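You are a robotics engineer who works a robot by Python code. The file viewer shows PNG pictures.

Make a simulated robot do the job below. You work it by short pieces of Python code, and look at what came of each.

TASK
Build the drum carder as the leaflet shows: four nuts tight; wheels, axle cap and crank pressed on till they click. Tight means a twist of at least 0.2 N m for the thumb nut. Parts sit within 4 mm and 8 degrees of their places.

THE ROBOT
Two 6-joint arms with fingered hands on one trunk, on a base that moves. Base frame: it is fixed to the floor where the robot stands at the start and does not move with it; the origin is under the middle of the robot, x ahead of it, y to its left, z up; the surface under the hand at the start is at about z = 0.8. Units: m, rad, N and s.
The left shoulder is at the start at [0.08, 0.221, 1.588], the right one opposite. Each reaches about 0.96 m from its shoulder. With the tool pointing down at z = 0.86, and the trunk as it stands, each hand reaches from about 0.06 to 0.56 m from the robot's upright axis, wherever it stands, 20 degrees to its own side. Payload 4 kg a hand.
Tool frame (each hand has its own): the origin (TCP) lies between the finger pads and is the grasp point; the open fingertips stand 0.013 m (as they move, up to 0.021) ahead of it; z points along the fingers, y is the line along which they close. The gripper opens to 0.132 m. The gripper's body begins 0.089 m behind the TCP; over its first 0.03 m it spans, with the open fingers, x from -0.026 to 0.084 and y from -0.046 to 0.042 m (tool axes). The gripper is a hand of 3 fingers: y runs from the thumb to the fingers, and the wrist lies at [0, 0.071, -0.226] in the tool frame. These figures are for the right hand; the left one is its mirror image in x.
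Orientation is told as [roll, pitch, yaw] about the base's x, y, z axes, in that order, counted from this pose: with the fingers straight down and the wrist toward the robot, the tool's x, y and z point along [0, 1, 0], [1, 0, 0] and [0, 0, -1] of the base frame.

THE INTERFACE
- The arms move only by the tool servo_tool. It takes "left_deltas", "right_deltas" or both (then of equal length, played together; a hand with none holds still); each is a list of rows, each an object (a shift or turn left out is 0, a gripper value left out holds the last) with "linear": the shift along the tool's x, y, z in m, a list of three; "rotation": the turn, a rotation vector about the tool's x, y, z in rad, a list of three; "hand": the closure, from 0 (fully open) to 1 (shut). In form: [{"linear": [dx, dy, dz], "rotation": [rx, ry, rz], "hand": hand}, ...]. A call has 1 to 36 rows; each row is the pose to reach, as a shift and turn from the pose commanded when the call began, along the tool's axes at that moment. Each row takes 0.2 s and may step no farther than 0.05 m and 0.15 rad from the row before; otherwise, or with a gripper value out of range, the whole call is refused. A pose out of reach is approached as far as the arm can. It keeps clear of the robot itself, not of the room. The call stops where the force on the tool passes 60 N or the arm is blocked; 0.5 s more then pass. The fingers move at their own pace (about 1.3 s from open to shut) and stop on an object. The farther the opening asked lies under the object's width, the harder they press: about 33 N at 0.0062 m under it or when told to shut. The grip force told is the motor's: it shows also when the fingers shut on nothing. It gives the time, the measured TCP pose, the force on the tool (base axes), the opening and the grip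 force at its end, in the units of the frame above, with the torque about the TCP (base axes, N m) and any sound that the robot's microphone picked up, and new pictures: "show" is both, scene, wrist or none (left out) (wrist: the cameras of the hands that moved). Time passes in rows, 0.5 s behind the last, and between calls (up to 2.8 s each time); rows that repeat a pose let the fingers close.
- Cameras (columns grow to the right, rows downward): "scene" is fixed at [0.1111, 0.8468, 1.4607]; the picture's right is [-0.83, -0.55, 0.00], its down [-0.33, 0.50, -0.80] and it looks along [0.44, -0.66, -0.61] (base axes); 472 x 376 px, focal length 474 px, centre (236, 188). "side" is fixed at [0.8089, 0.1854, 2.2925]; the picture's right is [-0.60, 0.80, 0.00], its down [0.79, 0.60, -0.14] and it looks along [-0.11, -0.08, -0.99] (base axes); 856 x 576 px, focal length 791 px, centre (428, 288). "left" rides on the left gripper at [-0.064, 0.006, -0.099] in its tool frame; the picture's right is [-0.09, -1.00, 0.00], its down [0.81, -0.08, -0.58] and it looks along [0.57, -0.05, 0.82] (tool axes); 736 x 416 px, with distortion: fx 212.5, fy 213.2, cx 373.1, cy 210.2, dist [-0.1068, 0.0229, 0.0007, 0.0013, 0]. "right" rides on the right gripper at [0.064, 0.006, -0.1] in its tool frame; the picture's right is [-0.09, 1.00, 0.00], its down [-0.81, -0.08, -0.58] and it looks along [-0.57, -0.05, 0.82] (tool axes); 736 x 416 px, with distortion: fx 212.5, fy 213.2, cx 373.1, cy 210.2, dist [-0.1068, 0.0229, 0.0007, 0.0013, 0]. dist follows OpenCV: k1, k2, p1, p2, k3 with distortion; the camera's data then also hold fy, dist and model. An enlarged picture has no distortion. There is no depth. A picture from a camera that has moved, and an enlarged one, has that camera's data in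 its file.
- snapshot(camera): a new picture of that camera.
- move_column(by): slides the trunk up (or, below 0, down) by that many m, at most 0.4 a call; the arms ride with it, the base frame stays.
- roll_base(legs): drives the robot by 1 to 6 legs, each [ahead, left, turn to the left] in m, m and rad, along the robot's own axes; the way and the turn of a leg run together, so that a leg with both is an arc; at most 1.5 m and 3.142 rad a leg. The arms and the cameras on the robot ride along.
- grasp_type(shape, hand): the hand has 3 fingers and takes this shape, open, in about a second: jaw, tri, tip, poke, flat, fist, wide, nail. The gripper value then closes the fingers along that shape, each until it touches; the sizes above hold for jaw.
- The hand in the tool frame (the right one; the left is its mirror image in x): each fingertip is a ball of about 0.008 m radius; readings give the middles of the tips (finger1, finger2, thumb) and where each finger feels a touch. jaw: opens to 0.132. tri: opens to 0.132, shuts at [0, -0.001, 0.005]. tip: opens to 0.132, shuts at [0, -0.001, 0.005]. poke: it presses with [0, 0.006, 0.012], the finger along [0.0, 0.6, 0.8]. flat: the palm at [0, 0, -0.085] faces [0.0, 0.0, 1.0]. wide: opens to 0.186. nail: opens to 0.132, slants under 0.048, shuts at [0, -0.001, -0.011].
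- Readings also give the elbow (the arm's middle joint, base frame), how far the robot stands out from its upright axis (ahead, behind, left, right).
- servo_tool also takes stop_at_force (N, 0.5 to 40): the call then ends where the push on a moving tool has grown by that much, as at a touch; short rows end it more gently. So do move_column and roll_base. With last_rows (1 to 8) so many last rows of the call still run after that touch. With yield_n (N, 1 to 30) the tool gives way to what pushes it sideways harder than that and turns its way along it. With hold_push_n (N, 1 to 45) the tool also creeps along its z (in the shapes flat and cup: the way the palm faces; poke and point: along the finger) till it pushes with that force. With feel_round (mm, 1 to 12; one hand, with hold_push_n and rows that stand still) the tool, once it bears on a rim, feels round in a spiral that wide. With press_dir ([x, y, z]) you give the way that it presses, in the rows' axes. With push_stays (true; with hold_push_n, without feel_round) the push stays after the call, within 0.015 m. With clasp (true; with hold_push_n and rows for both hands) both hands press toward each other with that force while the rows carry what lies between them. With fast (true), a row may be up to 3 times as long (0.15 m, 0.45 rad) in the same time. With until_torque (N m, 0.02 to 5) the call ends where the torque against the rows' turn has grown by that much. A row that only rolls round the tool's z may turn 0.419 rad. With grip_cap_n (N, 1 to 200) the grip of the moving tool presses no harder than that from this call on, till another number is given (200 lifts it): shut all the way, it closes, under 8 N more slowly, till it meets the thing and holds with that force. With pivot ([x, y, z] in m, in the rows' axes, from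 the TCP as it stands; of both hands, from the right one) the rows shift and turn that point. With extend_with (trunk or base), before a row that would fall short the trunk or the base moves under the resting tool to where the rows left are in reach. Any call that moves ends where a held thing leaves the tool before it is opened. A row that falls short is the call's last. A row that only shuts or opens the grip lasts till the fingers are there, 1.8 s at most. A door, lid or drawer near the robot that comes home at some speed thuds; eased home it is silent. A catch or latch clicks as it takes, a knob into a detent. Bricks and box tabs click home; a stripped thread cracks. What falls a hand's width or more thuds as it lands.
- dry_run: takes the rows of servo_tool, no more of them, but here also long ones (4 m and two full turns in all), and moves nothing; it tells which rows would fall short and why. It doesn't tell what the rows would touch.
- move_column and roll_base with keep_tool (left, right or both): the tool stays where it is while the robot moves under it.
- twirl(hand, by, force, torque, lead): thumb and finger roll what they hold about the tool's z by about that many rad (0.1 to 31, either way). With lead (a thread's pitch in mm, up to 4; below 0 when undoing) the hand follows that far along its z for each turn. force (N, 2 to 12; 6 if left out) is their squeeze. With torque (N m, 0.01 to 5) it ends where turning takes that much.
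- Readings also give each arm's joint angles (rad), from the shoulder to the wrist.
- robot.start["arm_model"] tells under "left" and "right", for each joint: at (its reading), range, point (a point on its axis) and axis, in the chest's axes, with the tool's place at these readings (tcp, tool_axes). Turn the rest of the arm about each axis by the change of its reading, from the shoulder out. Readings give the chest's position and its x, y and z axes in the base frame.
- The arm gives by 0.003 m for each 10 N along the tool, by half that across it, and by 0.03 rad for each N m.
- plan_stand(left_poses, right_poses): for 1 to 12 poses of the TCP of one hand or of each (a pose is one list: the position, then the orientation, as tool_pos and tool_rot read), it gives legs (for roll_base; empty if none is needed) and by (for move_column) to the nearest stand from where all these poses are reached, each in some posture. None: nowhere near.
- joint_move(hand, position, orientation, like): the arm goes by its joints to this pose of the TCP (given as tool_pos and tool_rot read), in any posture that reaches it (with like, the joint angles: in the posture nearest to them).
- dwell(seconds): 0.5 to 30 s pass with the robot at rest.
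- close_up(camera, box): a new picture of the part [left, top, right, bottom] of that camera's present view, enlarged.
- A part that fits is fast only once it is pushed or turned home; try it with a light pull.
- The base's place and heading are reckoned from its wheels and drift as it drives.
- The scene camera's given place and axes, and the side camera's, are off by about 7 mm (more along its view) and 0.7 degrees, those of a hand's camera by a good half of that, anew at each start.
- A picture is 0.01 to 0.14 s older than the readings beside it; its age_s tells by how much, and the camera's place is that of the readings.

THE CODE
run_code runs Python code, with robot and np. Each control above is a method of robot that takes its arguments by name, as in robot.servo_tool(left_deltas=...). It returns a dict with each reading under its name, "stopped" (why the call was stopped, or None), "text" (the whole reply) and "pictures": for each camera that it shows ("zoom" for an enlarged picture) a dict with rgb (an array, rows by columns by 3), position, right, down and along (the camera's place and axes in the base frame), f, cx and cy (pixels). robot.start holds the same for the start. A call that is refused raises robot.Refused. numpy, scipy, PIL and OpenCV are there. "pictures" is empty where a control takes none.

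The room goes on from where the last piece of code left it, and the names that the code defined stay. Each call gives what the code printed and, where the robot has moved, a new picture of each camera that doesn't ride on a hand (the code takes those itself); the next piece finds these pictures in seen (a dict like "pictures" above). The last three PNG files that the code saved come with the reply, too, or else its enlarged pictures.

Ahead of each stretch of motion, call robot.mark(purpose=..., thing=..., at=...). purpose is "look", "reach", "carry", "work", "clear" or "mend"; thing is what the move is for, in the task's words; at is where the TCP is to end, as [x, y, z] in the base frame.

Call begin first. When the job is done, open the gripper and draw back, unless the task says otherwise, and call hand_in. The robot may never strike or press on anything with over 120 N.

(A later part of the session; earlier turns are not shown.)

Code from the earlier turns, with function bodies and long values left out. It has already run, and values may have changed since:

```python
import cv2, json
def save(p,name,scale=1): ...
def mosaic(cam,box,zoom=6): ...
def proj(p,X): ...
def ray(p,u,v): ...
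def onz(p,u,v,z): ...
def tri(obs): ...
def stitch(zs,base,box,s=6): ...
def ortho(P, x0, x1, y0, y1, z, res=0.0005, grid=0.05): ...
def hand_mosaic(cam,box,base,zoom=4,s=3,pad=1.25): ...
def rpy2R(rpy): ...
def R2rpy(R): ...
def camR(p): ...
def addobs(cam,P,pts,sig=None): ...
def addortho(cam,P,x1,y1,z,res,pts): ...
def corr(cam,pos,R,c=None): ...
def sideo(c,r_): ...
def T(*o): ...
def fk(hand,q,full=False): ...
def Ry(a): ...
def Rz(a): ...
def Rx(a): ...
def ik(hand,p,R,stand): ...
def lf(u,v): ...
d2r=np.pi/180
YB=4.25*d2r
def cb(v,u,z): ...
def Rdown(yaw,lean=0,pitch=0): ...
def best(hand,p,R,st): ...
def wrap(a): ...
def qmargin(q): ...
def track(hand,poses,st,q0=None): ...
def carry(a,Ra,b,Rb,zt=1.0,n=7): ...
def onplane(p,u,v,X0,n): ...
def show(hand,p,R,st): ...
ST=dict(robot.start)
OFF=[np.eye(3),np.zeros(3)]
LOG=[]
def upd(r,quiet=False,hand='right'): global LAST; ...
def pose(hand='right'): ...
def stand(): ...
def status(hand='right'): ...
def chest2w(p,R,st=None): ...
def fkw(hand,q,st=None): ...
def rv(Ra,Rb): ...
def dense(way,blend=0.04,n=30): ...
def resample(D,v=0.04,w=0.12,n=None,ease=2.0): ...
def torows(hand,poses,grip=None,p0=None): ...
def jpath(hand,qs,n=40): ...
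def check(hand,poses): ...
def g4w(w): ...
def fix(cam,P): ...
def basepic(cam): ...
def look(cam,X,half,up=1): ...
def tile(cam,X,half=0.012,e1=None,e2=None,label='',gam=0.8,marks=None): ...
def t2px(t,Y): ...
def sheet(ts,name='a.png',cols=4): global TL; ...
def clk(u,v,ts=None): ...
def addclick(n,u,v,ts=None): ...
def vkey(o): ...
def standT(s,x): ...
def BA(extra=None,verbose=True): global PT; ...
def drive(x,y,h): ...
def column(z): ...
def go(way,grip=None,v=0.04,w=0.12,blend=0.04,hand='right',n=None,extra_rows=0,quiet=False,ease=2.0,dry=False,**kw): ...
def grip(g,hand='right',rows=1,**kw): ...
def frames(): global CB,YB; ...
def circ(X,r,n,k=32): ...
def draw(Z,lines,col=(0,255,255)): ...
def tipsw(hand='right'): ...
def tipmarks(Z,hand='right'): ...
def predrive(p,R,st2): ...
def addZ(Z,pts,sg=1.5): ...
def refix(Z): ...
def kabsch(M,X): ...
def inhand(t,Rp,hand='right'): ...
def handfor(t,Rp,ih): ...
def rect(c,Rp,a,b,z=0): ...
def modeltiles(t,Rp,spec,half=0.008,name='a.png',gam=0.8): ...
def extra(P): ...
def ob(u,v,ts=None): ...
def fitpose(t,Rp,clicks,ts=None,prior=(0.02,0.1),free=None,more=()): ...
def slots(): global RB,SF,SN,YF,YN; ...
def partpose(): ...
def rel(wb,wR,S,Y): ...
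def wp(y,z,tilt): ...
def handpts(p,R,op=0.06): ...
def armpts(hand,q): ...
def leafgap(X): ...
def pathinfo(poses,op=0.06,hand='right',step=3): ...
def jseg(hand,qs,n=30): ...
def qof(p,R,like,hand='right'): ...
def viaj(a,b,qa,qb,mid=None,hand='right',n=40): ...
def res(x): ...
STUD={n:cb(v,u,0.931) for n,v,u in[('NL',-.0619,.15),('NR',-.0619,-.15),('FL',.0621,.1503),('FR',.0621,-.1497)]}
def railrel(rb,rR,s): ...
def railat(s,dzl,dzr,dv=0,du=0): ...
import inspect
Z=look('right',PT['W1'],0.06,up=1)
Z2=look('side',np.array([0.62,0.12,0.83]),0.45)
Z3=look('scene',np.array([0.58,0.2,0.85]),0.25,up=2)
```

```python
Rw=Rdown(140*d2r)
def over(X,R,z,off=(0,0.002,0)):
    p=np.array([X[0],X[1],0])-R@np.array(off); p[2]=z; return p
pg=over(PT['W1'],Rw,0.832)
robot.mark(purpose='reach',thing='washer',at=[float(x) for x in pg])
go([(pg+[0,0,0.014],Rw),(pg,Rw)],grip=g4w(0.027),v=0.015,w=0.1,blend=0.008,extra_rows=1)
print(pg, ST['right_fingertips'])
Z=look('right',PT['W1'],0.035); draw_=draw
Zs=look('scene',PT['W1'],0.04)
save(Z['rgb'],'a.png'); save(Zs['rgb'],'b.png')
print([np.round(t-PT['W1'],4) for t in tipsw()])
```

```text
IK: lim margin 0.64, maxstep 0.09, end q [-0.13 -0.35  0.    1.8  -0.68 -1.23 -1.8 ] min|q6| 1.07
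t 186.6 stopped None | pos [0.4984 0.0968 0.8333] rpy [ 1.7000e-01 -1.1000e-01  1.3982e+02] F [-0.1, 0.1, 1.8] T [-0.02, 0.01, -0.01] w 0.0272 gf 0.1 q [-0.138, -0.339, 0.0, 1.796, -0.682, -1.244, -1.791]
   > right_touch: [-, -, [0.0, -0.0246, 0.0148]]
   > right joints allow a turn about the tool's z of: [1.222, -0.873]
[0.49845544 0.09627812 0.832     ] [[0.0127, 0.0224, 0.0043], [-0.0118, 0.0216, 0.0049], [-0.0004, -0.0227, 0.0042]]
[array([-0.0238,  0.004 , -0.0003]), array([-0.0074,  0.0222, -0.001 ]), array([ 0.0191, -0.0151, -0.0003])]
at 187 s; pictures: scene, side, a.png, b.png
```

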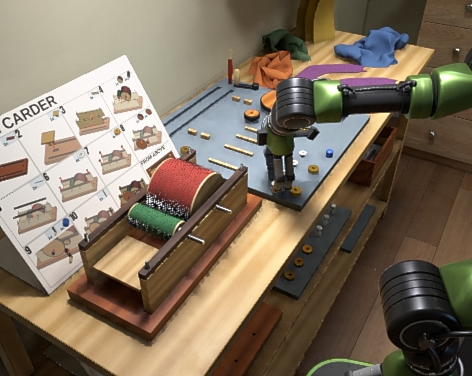

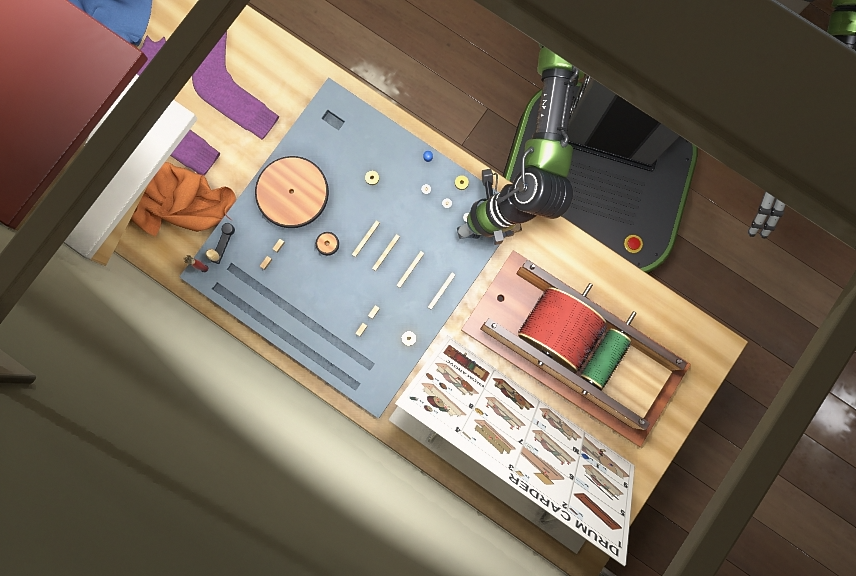

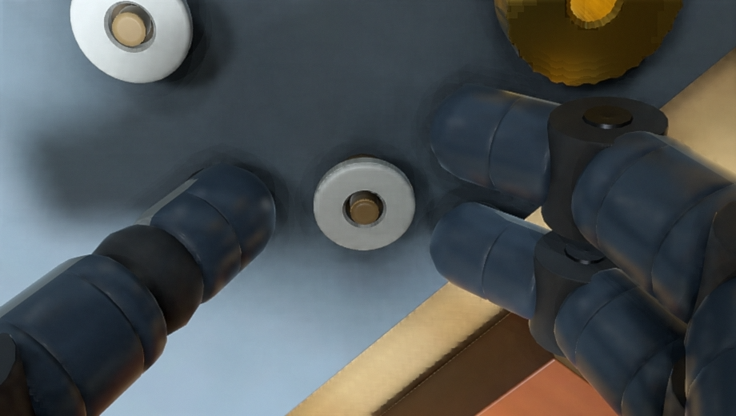

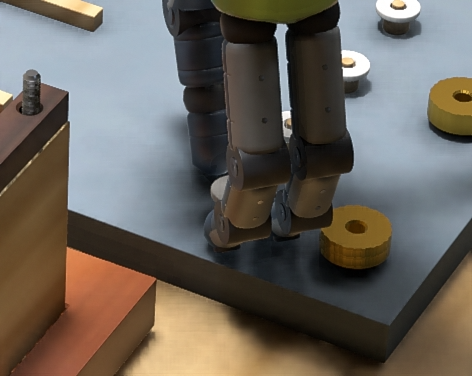

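```python
grip(1.0,grip_cap_n=5)
Z=look('right',PT['W1'],0.03); save(Z['rgb'],'a.png')
Zs=look('scene',PT['W1'],0.04); save(Zs['rgb'],'b.png')
print([np.round(t-PT['W1'],4) for t in tipsw()])
```

```text
t 188.1 stopped None | pos [0.4983 0.0968 0.8332] rpy [ 1.7000e-01 -1.1000e-01  1.3993e+02] F [1.3, 0.6, 2.4] T [0.0, 0.01, -0.02] w 0.0034 gf 4.3 q [-0.138, -0.34, 0.0, 1.796, -0.681, -1.243, -1.792]
   > right_touch: [[0.0082, 0.0079, 0.0082], [-0.0067, 0.007, 0.0058], [-0.0002, -0.0075, 0.0057]]
   > right joints allow a turn about the tool's z of: [1.222, -0.873]
   tips [[0.012, 0.0111, 0.0057], [-0.0121, 0.0112, 0.0055], [-0.0001, -0.0103, 0.0034]]
[array([-0.0148, -0.0028, -0.0018]), array([ 0.0006,  0.0157, -0.0017]), array([ 0.0093, -0.0073,  0.0004])]
at 188 s; pictures: scene, side, a.png, b.png
```

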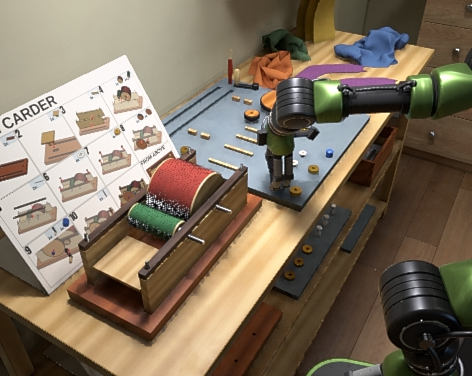

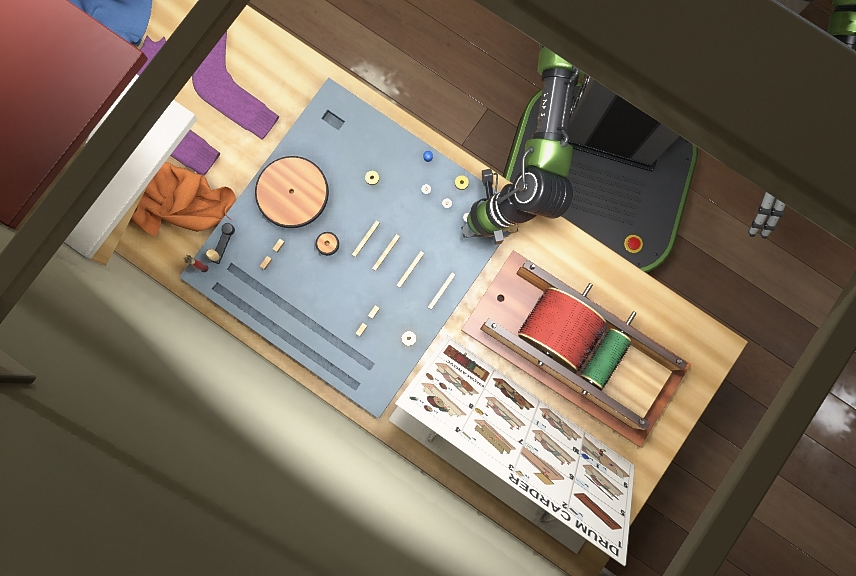

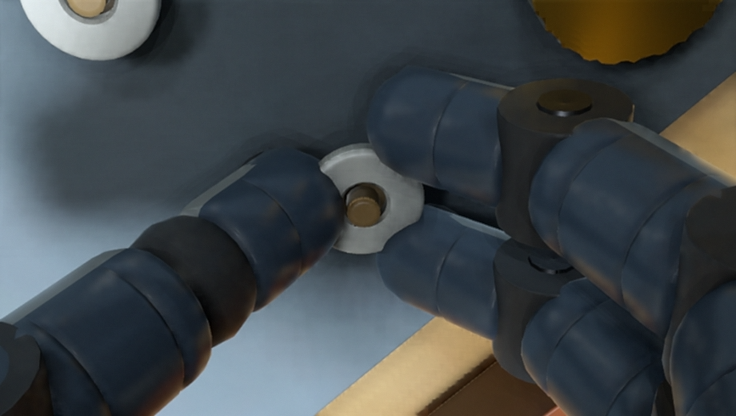

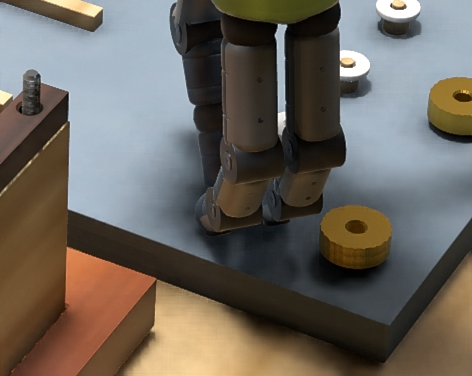

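```python
robot.mark(purpose='carry',thing='washer',at=[float(STUD['NR'][0]),float(STUD['NR'][1]),0.931])
p,R=pose()
go([(p+[0,0,0.03],R)],v=0.01,ease=1.0)
print(ST['right_fingertips'])
p,R=pose(); X=p+R@np.array([0,0.002,0.006])
Z=look('right',X,0.03); save(Z['rgb'],'a.png')
Zs=look('scene',X,0.04); save(Zs['rgb'],'b.png')
```

```text
t 189.6 stopped None | pos [0.4989 0.0954 0.8609] rpy [ 1.7000e-01 -1.1000e-01  1.3993e+02] F [0.1, -0.2, 0.1] T [-0.01, 0.0, -0.02] w 0.0038 gf 5.0 q [-0.136, -0.356, 0.0, 1.894, -0.665, -1.306, -1.847]
   > right_touch: [[0.0068, 0.0072, 0.0043], [-0.007, 0.007, 0.0054], [-0.0004, -0.0053, 0.0039]]
   > right joints allow a turn about the tool's z of: [1.047, -0.873]
[[0.013, 0.0111, 0.0049], [-0.0121, 0.0112, 0.0055], [-0.0001, -0.0103, 0.0034]]
at 190 s; pictures: scene, side, a.png, b.png
```

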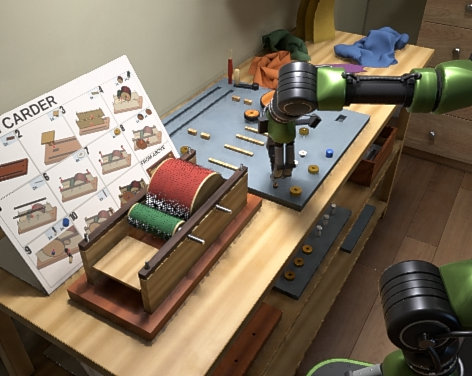

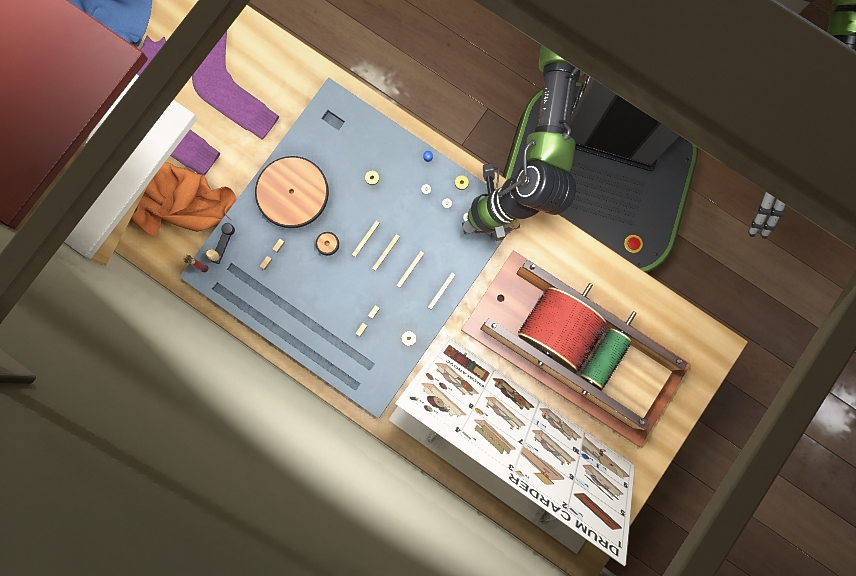

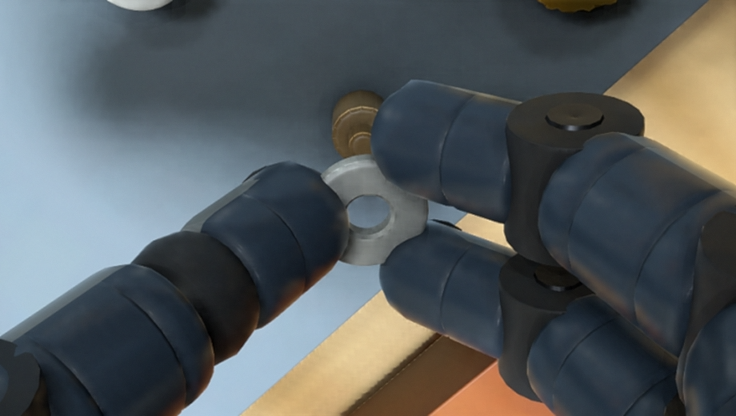

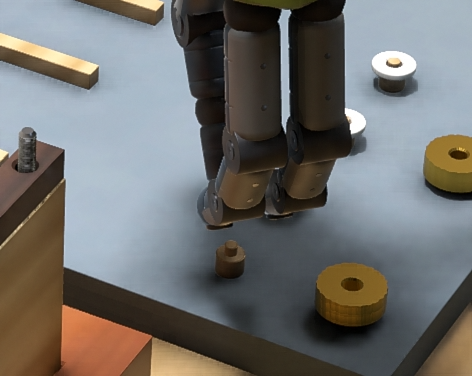

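```python
def ptile(cam,X,R,half,label='',marks=None,gam=0.7):
    # tile in the tool's xy plane, seen as the hand camera sees it (right=+y, down=-x)
    return tile(cam,X,half,e1=R[:,1],e2=-R[:,0],label=label,marks=marks,gam=gam)
def ring(X,r,n=np.array([0,0,1.])): return circ(np.array(X,float),r,np.array(n,float))
p,R=pose(); WO=np.array([0,0.002,0.0045]); X=p+R@WO
t1=ptile('right',X,R,0.012,'top',marks=[ring(X,0.009),ring(X,0.0033)])
t2=ptile('right',X,R,0.012,'top')
S=np.hstack([cv2.resize(t['im'],None,fx=2,fy=2,interpolation=cv2.INTER_CUBIC) for t in (t1,t2)]); save(S,'a.png')
```

```text
at 190 s; pictures: a.png
```

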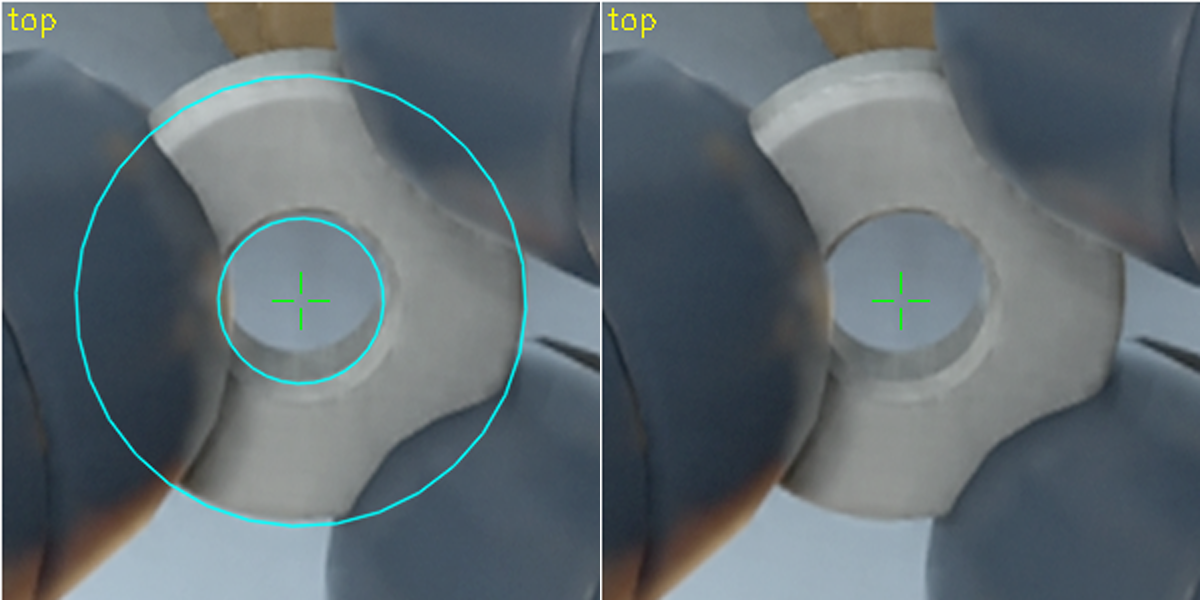

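```python
WO=np.array([-0.0002,0.002,0.0045])
def Rw_(y): return Rdown(y*d2r)
def at_stud(k,R,dz,WO_=None):
    o=WO if WO_ is None else WO_
    return STUD[k]+[0,0,dz]-R@o
Rs=Rw_(150)
p,R=pose(); ph=at_stud('NR',Rs,0.018)
go([(np.array([p[0],p[1]+0.01,0.975]),R),(ph+[0,0,0.02],Rs),(ph,Rs)],v=0.035,blend=[0.06,0.018],extra_rows=1)
def studview(k,half=0.012,name='a.png'):
    p,R=pose(); X=p+R@WO
    t1=ptile('right',X,R,half,'washer',marks=[ring(X,0.0085,R[:,2]),ring(X,0.0039,R[:,2])])
    t2=ptile('right',STUD[k],R,0.008,'stud',marks=[ring(STUD[k],0.0022)])
    t3=tile('scene',STUD[k]+[0,0,0.004],0.02,e1='v',label='scene',marks=[ring(X,0.009,R[:,2]),ring(STUD[k],0.0022)])
    sheet([t1,t2,t3],name)
    print('washer-stud (mm)',np.round((X-STUD[k])*1e3,1),'in tool axes',np.round(R.T@(X-STUD[k])*1e3,1))
studview('NR')
```

```text
IK: lim margin 0.38, maxstep 0.09, end q [-0.37 -0.18  0.    2.01 -0.66 -1.58 -1.98] min|q6| 1.32
t 192.1 stopped None | pos [0.5202 0.2025 0.956 ] rpy [-1.100e-01  0.000e+00  1.499e+02] F [0.3, 0.9, -0.3] T [-0.02, -0.03, 0.01] w 0.0038 gf 4.6 q [-0.386, -0.171, 0.0, 2.014, -0.661, -1.592, -1.974]
   > right_touch: [[0.0075, 0.0074, 0.0045], [-0.007, 0.007, 0.0051], [-0.0001, -0.0062, 0.0037]]
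   > right joints allow a turn about the tool's z of: [0.524, -0.873]
washer-stud (mm) [-2.   1.9 20. ] in tool axes [ -0.7   2.7 -20. ]
at 192 s; pictures: scene, side, a.png
```

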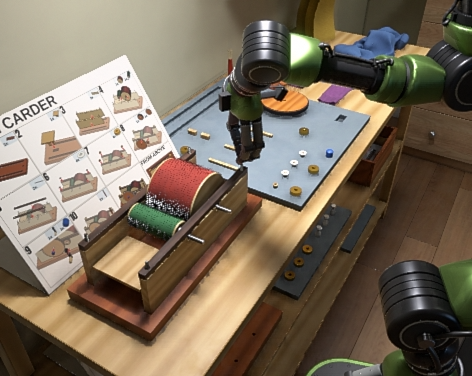

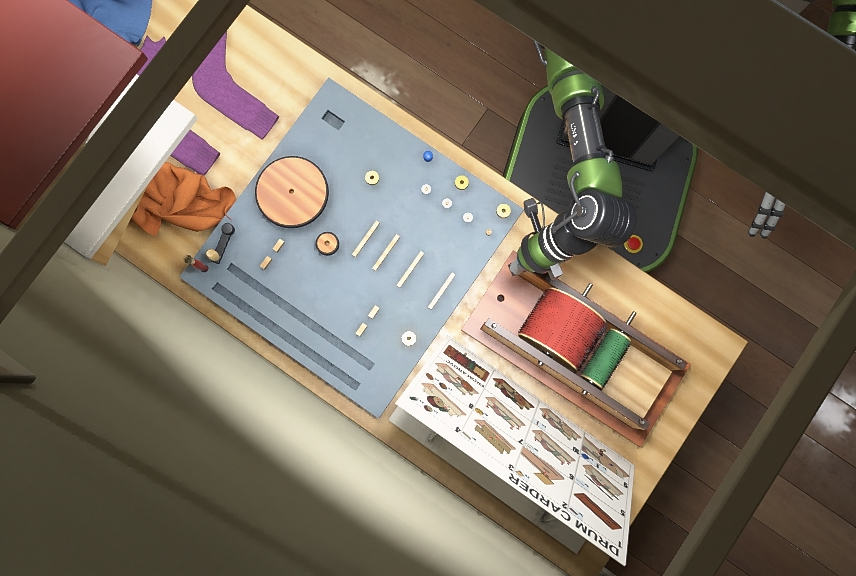

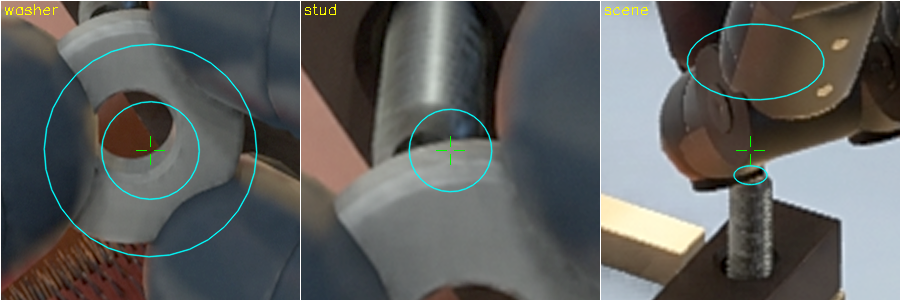

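```python
def big(ts,name='a.png',k=2):
    S=np.hstack([cv2.resize(t['im'],None,fx=k,fy=k,interpolation=cv2.INTER_CUBIC) for t in ts]); save(S,name)
p,R=pose(); X=p+R@WO
t2=ptile('right',X,R,0.012,'top'); t3=ptile('right',STUD['NR'],R,0.012,'stud')
big([t2,t3])
Zs=look('scene',X,0.03,up=2); save(Zs['rgb'],'b.png')
Zl=look('left',X,0.03); save(Zl['rgb'],'c.png')
print(ST['right_fingertips'])
```

```text
[[0.013, 0.0111, 0.0049], [-0.0121, 0.0112, 0.0055], [-0.0001, -0.0103, 0.0034]]
at 192 s; pictures: a.png, b.png, c.png
```

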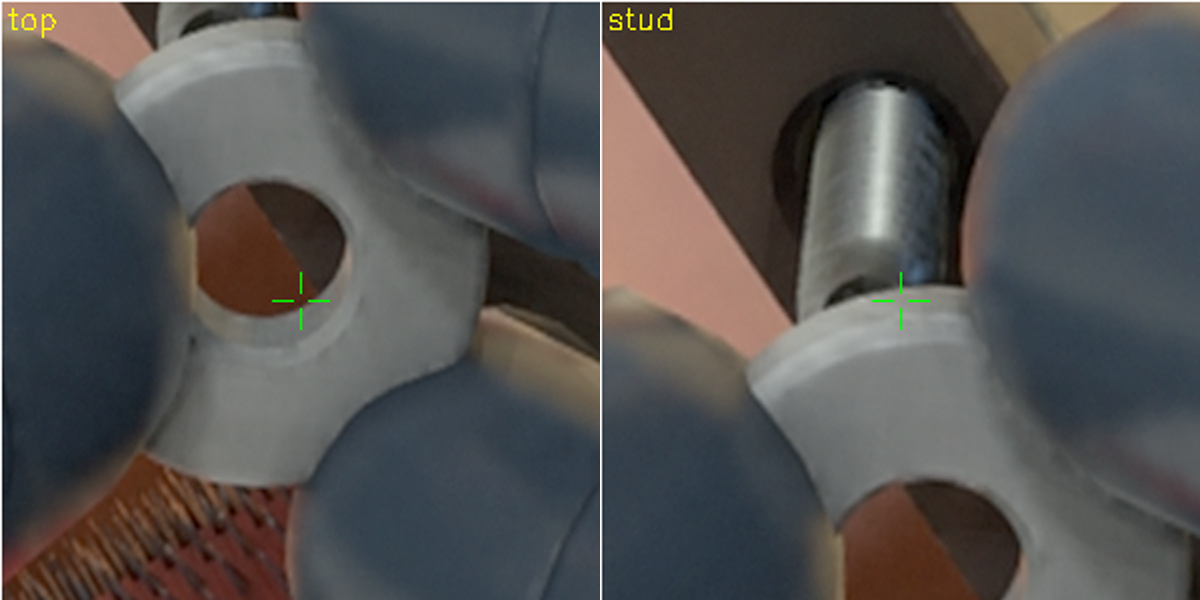

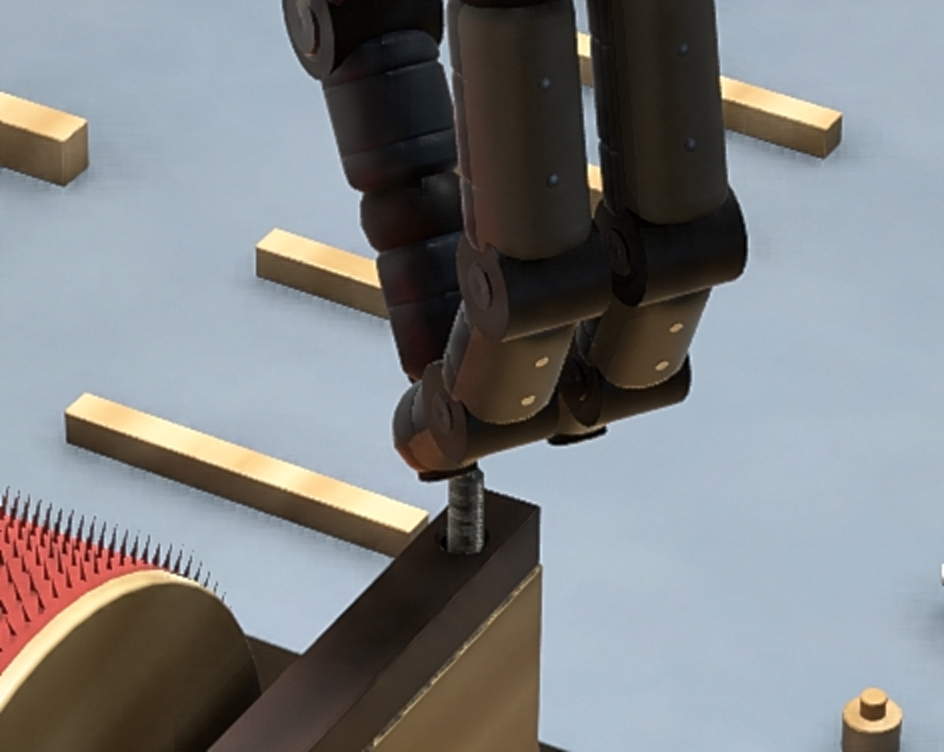

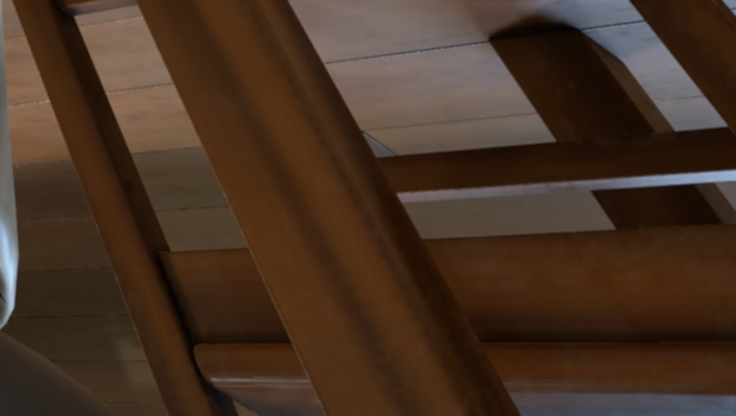

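```python
r=robot.snapshot(camera='right'); print(list(r.keys())); print(r['text'][:600])
P=r['pictures']['right']; print(P['position'],P['right'],P['down'],P['along'])
p0=np.array(ST['right_tool_pos']); R0=rpy2R(ST['right_tool_rot']); print(R0.T@(P['position']-p0))
s=robot.start; print(rpy2R(s['right_tool_rot']).T@(s['pictures']['right']['position']-np.array(s['right_tool_pos'])))
```

```text
['stopped', 'text', 'taken', 'pictures']
taken
[0.4846 0.1387 1.0546] [-8.057e-01  5.924e-01 -2.000e-04] [0.4842 0.6586 0.576 ] [ 0.3412  0.4639 -0.8175]
[ 0.06489994  0.00437559 -0.09873   ]
[ 0.06279867  0.0056013  -0.0986429 ]
at 192 s; pictures: none, as the robot has not moved
```

```python
s=robot.start
for h in('left','right'):
    R0=rpy2R(s[h+'_tool_rot']); P=s['pictures'][h]
    print(h,s[h+'_tool_pos'],s[h+'_tool_rot'],R0.T@(P['position']-np.array(s[h+'_tool_pos'])),np.round(R0.T@camR(P),4).T.tolist())
print(LOG[-1])
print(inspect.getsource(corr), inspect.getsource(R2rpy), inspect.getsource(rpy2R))
```

```text
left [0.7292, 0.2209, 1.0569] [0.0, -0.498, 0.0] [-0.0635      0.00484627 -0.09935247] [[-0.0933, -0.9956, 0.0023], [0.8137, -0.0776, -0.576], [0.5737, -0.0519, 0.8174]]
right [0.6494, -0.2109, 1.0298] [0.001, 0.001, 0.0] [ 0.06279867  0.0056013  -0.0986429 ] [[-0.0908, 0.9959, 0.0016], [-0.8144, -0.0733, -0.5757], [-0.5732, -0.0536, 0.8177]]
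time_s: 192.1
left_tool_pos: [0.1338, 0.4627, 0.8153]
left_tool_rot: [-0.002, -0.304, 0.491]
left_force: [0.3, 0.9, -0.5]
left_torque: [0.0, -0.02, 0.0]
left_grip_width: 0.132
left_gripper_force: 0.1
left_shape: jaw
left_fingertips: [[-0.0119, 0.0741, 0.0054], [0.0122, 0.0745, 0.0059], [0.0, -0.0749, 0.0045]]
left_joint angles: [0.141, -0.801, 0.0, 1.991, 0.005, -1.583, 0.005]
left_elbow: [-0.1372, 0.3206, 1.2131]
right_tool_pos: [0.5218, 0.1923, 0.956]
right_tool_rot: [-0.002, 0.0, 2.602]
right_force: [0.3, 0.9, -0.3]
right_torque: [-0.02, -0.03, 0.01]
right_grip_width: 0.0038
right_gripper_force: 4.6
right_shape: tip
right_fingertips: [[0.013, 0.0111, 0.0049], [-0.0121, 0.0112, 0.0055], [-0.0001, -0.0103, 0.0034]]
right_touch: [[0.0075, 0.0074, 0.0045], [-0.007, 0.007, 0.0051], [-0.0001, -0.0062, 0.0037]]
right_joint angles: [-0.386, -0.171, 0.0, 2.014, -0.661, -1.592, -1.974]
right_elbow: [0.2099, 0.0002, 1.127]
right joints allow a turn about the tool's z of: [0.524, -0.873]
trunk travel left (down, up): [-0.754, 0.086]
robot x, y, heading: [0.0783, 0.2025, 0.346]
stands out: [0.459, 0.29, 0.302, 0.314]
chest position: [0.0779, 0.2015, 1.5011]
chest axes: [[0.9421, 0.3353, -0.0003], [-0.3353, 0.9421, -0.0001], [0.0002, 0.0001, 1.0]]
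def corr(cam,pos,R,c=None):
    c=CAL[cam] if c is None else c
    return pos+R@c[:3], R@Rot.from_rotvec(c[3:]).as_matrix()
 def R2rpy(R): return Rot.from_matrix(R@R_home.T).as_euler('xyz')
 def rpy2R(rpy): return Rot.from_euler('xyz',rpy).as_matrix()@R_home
at 192 s; pictures: none, as the robot has not moved
```

```python
MR=np.array([[-0.092,0.9957,0.002],[-0.814,-0.0755,-0.5758],[-0.5734,-0.0528,0.8175]]).T
U,_,Vt=np.linalg.svd(MR); MR=U@Vt; MP=np.array([0.0638,0.0057,-0.0995])
def cread(hand='right'):
    P=basepic(hand); M=MR.copy(); mp=MP.copy()
    if hand=='left':
        M=np.array([[-0.092,-0.9957,0.002],[0.814,-0.0755,-0.5758],[0.5734,-0.0528,0.8175]]).T; U,_,Vt=np.linalg.svd(M); M=U@Vt; mp[0]*=-1
    U,_,Vt=np.linalg.svd(camR(P)); R=U@Vt@M.T
    return np.array(P['position'])-R@mp,R
def rpose(hand='right'):
    return OFF[0]@np.array(ST[hand+'_tool_pos'])+OFF[1], OFF[0]@rpy2R(ST[hand+'_tool_rot'])
def pose(hand='right'):
    p,R=cread(hand); return OFF[0]@p+OFF[1],OFF[0]@R
p,R=pose(); pr,Rr=rpose(); print(p,pr,R2rpy(R)/d2r,R2rpy(Rr)/d2r,'target was',ph)
X=p+R@WO
t1=ptile('right',X,R,0.012,'washer',marks=[ring(X,0.0085,R[:,2]),ring(X,0.0039,R[:,2])])
S_=STUD['NR']
t2=ptile('right',S_,R,0.012,'stud',marks=[ring(S_,0.002),ring(S_-[0,0,0.001],0.003),ring(S_-[0,0,0.0146],0.003)])
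big([t1,t2])
```

```text
[0.52078323 0.2007212  0.95510748] [0.52022169 0.20254027 0.956     ] [-1.01894803e-02 -3.91534917e-02  1.49775911e+02] [-1.14591559e-01  0.00000000e+00  1.49903056e+02] target was [0.52226697 0.20061758 0.9539517 ]
at 192 s; pictures: a.png
```

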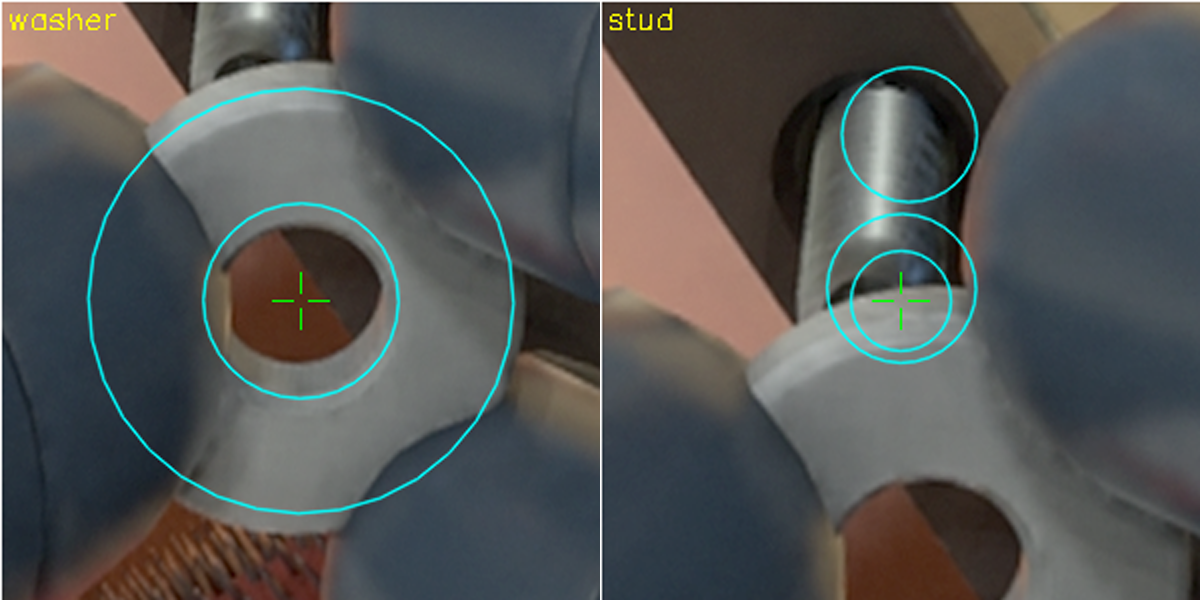

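```python
WO=np.array([-0.0005,0.0021,0.0038])
p,R=pose(); STUD['NR']=STUD['NR']+R@np.array([-0.0008,-0.00105,0])
Rs=Rw_(150)
a=at_stud('NR',Rs,0.008); b=at_stud('NR',Rs,-0.003)
go([(a,Rs),(b,Rs)],v=0.005,blend=0.003,ease=1,stop_at_force=2.0)
p,R=pose(); print('cpose',p,'target',b, ST['right_fingertips'])
X=p+R@WO
t1=ptile('right',X,R,0.014,'washer',marks=[ring(X,0.0085,R[:,2])])
t2=tile('scene',STUD['NR'],0.025,e1='v'); big([t1,t2])
```

```text
t 193.7 stopped None | pos [0.523  0.2004 0.9329] rpy [-3.000e-02 -4.000e-02  1.499e+02] F [-0.1, 0.0, -0.5] T [0.0, -0.01, -0.02] w 0.0038 gf 5.0 q [-0.379, -0.173, 0.0, 1.95, -0.66, -1.534, -1.939]
   > right_touch: [[0.0073, 0.007, 0.0051], [-0.0069, 0.007, 0.0052], [0.0002, -0.0054, 0.0041]]
   > right joints allow a turn about the tool's z of: [0.698, -0.873]
cpose [0.52299537 0.20036923 0.93293286] target [0.52351355 0.20047047 0.93225112] [[0.013, 0.0111, 0.0049], [-0.0121, 0.0112, 0.0055], [0.0002, -0.009, 0.0046]]
at 194 s; pictures: scene, side, a.png
```

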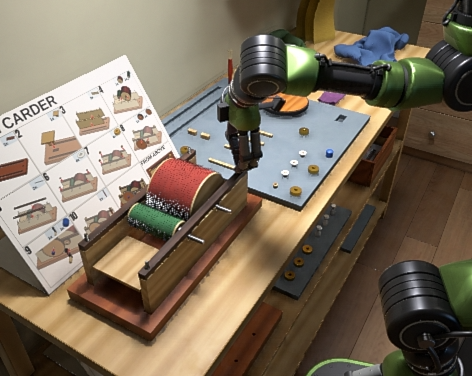

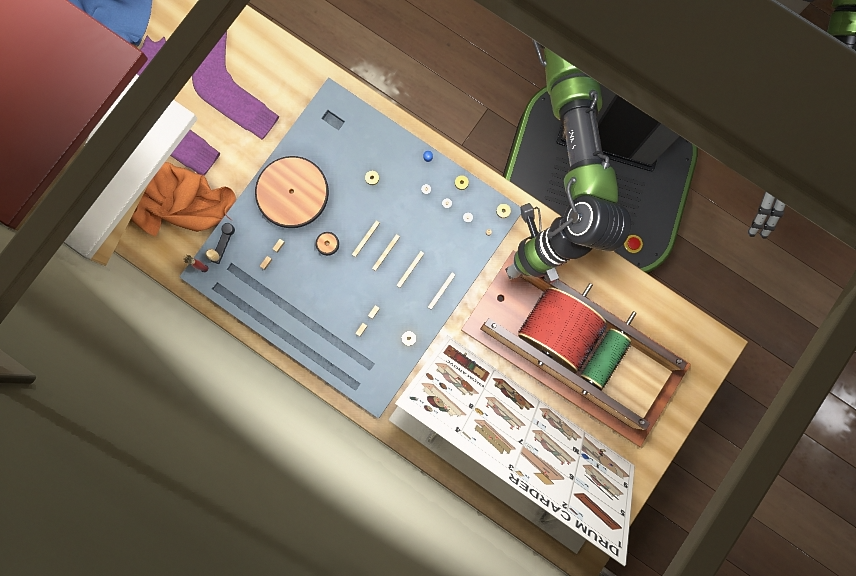

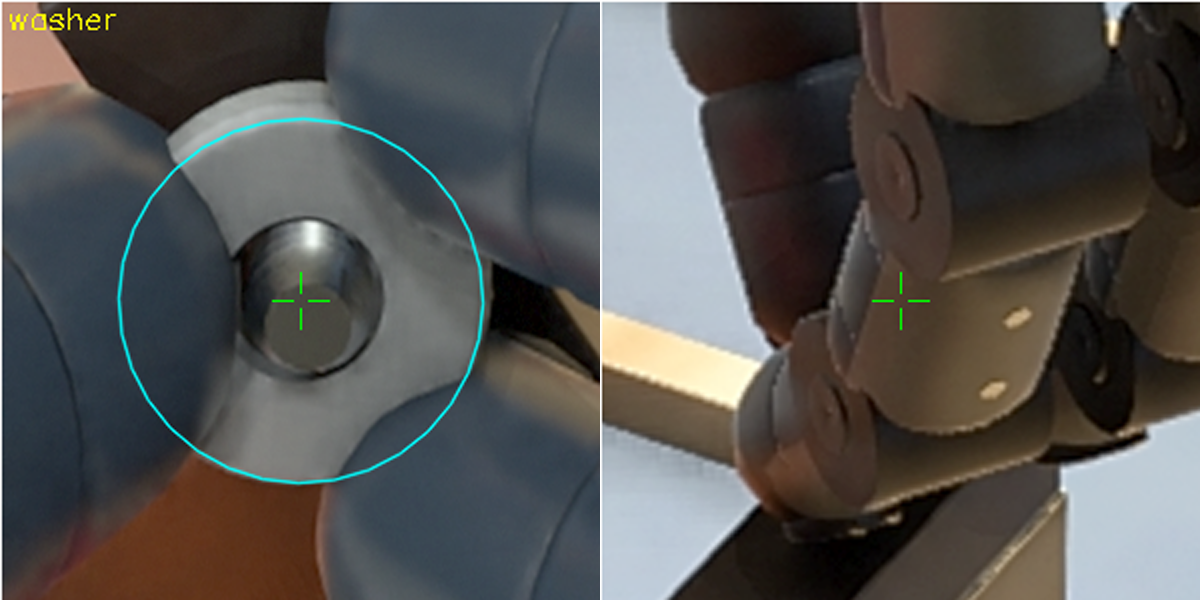

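```python
def letgo_go(g,way,g2=None,v=0.04,w=0.12,blend=0.04,extra_rows=0,hand='right',ease=2.0,**kw):
    P0=pose(hand); poses=resample(dense([P0]+way,blend),v,w,None,ease); poses+=[poses[-1]]*extra_rows
    n=len(poses); gs=[g]*n if g2 is None else [g+(g2-g)*float(np.clip((i-3)/5,0,1)) for i in range(n)]
    rows=[{'hand':float(g)}]+torows(hand,poses,gs)
    check(hand,poses); d=robot.dry_run(**{hand+'_deltas':rows})['text'].split('\n')[0]
    if not d.startswith('every row'): print(d); raise RuntimeError('dry run')
    return upd(robot.servo_tool(**{hand+'_deltas':rows},**kw),False,hand)
p,R=pose(); Rw=Rw_(160); pg=over(PT['W2'],Rw,0.833)
robot.mark(purpose='clear',thing='washer',at=[float(p[0]),float(p[1]),0.955])
grip(g4w(0.027))
robot.mark(purpose='reach',thing='washer',at=[float(x) for x in pg])
go([(p+[0,0,0.03],R),(np.array([pg[0],0.12,0.96]),Rw),(pg+[0,0,0.045],Rw),(pg+[0,0,0.008],Rw)],v=0.035,blend=[0.015,0.04,0.03],ease=2.5)
p,R=pose(); print(p,pg)
t1=ptile('right',PT['W2']-[0,0,0.0007],R,0.025,'W2',marks=[ring(PT['W2']-[0,0,0.0007],0.0085)])
t2=tile('scene',STUD['NR']-[0,0,0.01],0.02,e1='v'); big([t1,t2])
```

```text
t 194.9 stopped None | pos [0.5232 0.2005 0.9328] rpy [-5.000e-02 -3.000e-02  1.499e+02] F [-0.3, 0.4, -0.1] T [-0.05, 0.0, 0.03] w 0.026 gf 0.0 q [-0.379, -0.173, 0.0, 1.95, -0.66, -1.534, -1.939]
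   > right joints allow a turn about the tool's z of: [0.698, -0.873]
   tips [[0.0117, 0.0217, 0.0056], [-0.0128, 0.022, 0.0056], [0.0006, -0.0231, 0.004]]
  IK: lim margin 0.40, maxstep 0.12, end q [ 0.14 -0.44  0.    1.89 -0.46 -0.89 -2.38] min|q6| 0.89
t 197.4 stopped None | pos [0.5026 0.0486 0.84  ] rpy [1.500e-01 6.000e-02 1.603e+02] F [-0.2, 0.6, -0.2] T [0.01, 0.05, 0.0] w 0.0257 gf 0.1 q [0.124, -0.429, 0.0, 1.881, -0.469, -0.894, -2.374]
   > right joints allow a turn about the tool's z of: [1.745, -0.349]
[0.50261987 0.04855051 0.84003893] [0.50109679 0.04900902 0.833     ]
at 197 s; pictures: scene, side, a.png
```

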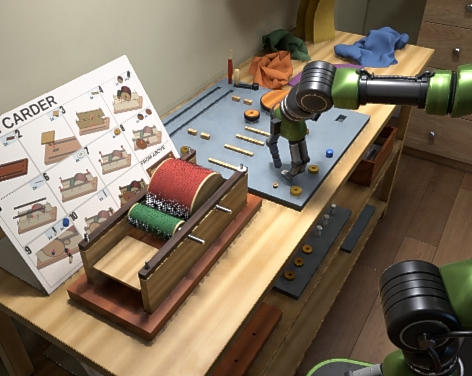

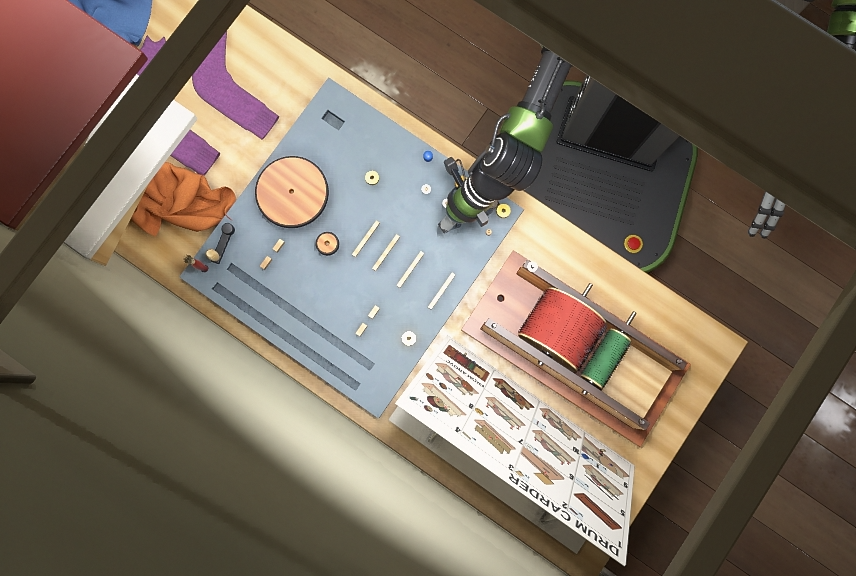

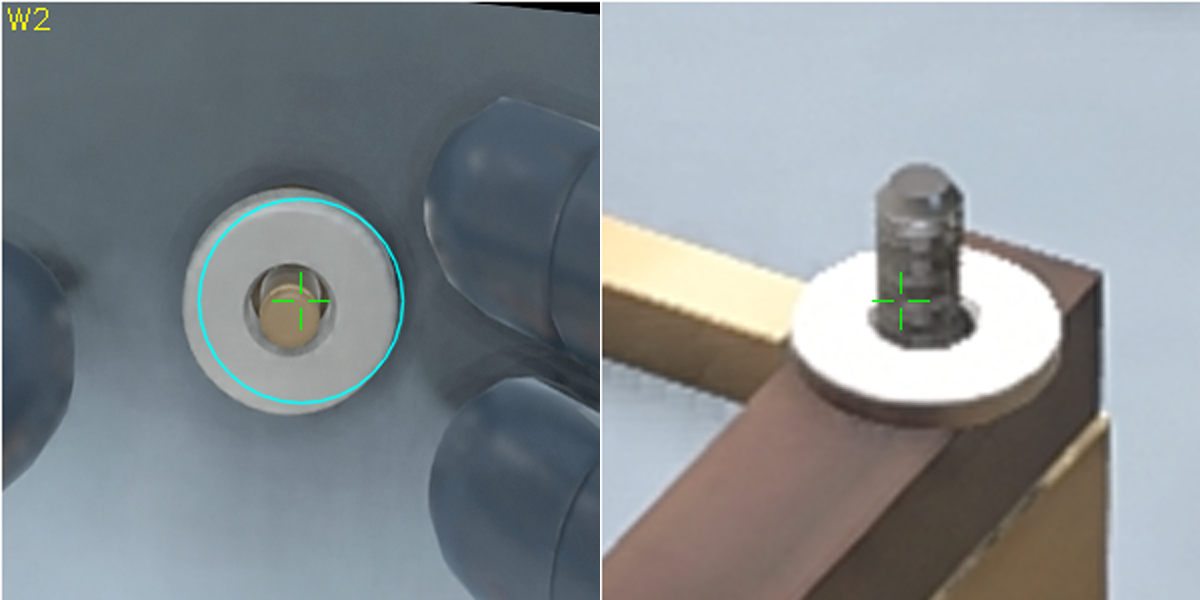

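```python
BIAS=np.array([-0.0008,-0.0009,0])
def take_washer(k,Rw,d=BIAS):
    pg=PT[k]+Rw@d-Rw@WO; pg[2]=0.8327
    go([(pg,Rw)],v=0.006,ease=1)
    grip(1.0,grip_cap_n=5)
    w=ST['right_grip_width']; ok='right_touch' in LAST['text'] and '-,' not in LAST['text'].split('right_touch')[1].split('\n')[0]
    print('width',w,'ok',ok); return ok
def studview(k,name='a.png'):
    p,R=pose(); X=p+R@WO; S_=STUD[k]
    t1=ptile('right',X,R,0.012,'washer',marks=[ring(X,0.0085,R[:,2]),ring(X,0.0039,R[:,2])])
    t2=ptile('right',S_,R,0.012,'stud',marks=[ring(S_,0.002),ring(S_-[0,0,0.001],0.003),ring(S_-[0,0,0.0146],0.003)])
    big([t1,t2],name); print('washer-stud in tool axes',np.round(R.T@(X-S_)*1e3,1))
if take_washer('W2',Rw):
    Rs=Rw_(160); STUD['FR']=PT['sFR']+Rs@BIAS
    robot.mark(purpose='carry',thing='washer',at=[float(x) for x in at_stud('FR',Rs,-0.003)])
    p,R=pose(); ph=at_stud('FR',Rs,0.022)
    go([(p+[0,0,0.05],R),(np.array([0.57,0.13,0.985]),Rs),(ph+[0,0,0.025],Rs),(ph,Rs)],v=0.035,blend=[0.03,0.06,0.02],ease=2.5,extra_rows=1)
    studview('FR')
```

```text
t 198.7 stopped None | pos [0.5019 0.049  0.8312] rpy [1.4000e-01 8.0000e-02 1.5963e+02] F [-0.1, 0.5, 0.2] T [0.0, -0.04, -0.02] w 0.0257 gf 0.1 q [0.119, -0.426, 0.0, 1.855, -0.483, -0.88, -2.346]
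   > right joints allow a turn about the tool's z of: [1.745, -0.349]
t 199.9 stopped None | pos [0.5019 0.049  0.8311] rpy [1.6000e-01 7.0000e-02 1.5958e+02] F [-0.5, 0.4, 0.1] T [0.01, -0.01, 0.03] w 0.0069 gf 5.1 q [0.119, -0.426, 0.0, 1.855, -0.485, -0.881, -2.344]
   > right_touch: [[0.0073, 0.0082, 0.0046], [-0.0067, 0.0075, 0.0049], [0.0004, -0.0047, 0.0036]]
   > right joints allow a turn about the tool's z of: [1.745, -0.349]
   tips [[0.0122, 0.0127, 0.0046], [-0.0118, 0.011, 0.006], [0.0005, -0.0113, 0.004]]
width 0.0069 ok True
  IK: lim margin 0.47, maxstep 0.10, end q [-0.17  0.08  0.    1.75 -0.53 -1.37 -2.28] min|q6| 0.89
t 202.8 stopped None | pos [0.647  0.2117 0.9603] rpy [-8.0000e-02 -9.0000e-02  1.6005e+02] F [-0.3, -0.5, -0.4] T [-0.02, -0.03, 0.02] w 0.007 gf 4.8 q [-0.183, 0.084, 0.0, 1.759, -0.531, -1.384, -2.278]
   > right_touch: [[0.0072, 0.0083, 0.0047], [-0.0068, 0.0067, 0.0048], [-0.0005, -0.0051, 0.0043]]
   > right joints allow a turn about the tool's z of: [1.047, -0.524]
washer-stud in tool axes [ -1.6   1.4 -25.2]
at 203 s; pictures: scene, side, a.png
```

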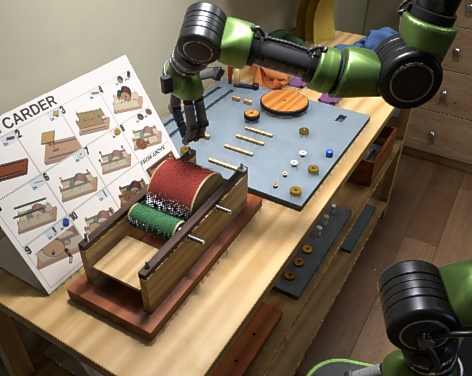

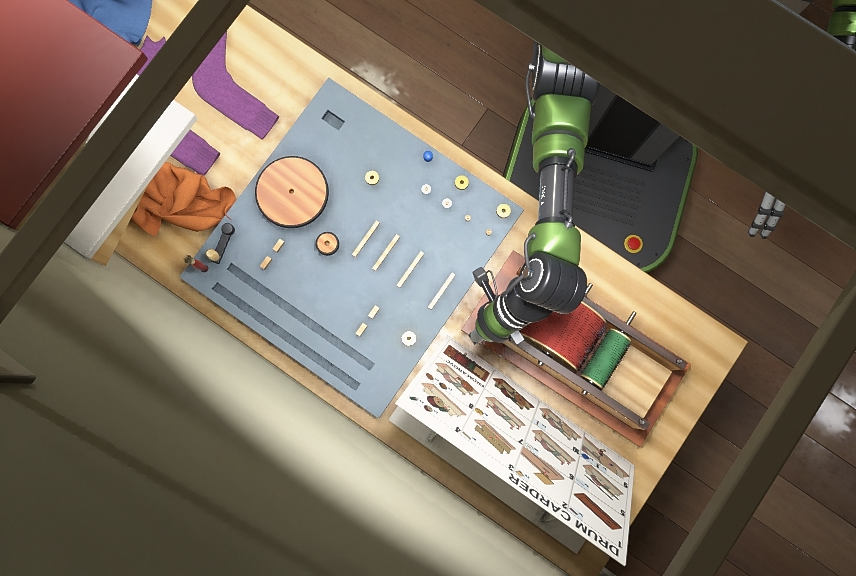

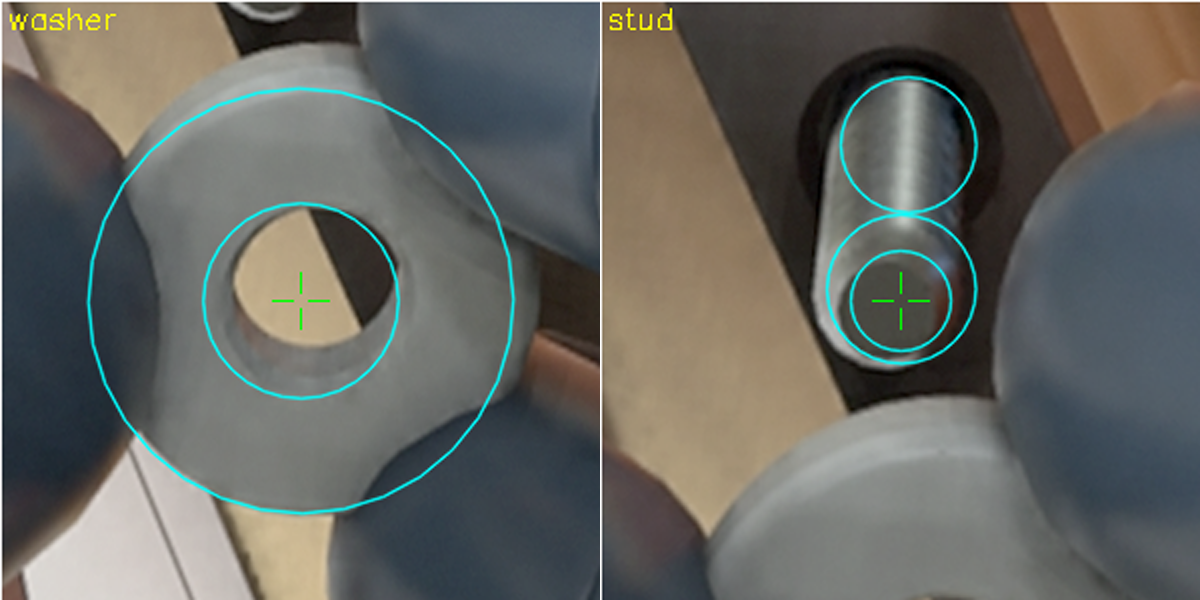

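```python
def lower_washer(k,Rs,wo,ds):
    p,R=pose(); STUD[k]=STUD[k]+R@np.array([ds[0],ds[1],0])
    a=at_stud(k,Rs,0.008,wo); b=at_stud(k,Rs,0,wo); b[2]=0.9325
    go([(a,Rs),(b,Rs)],v=0.005,blend=0.003,ease=1,stop_at_force=2.0)
    p,R=pose(); print('cpose',p,'target',b)
    X=p+R@wo
    t1=ptile('right',X,R,0.014,'washer',marks=[ring(X,0.0085,R[:,2])])
    t2=tile('scene',STUD[k],0.025,e1='v'); big([t1,t2])
lower_washer('FR',Rs,np.array([0.0001,0.0027,0.003]),(-0.0004,-0.0005))
```

```text
IK: lim margin 0.63, maxstep 0.01, end q [-0.17  0.07  0.    1.68 -0.54 -1.31 -2.24] min|q6| 1.31
t 204.9 stopped None | pos [0.6487 0.2091 0.933 ] rpy [-8.000e-02 -8.000e-02  1.602e+02] F [-0.4, 1.0, -0.2] T [0.0, -0.01, 0.05] w 0.007 gf 4.9 q [-0.176, 0.079, 0.0, 1.684, -0.536, -1.309, -2.243]
   > right_touch: [[0.0074, 0.008, 0.0049], [-0.0071, 0.0073, 0.0053], [0.0001, -0.0045, 0.0039]]
   > right joints allow a turn about the tool's z of: [1.222, -0.524]
cpose [0.648664   0.20906224 0.93298148] target [0.6490421 0.2103664 0.9325   ]
at 205 s; pictures: scene, side, a.png
```

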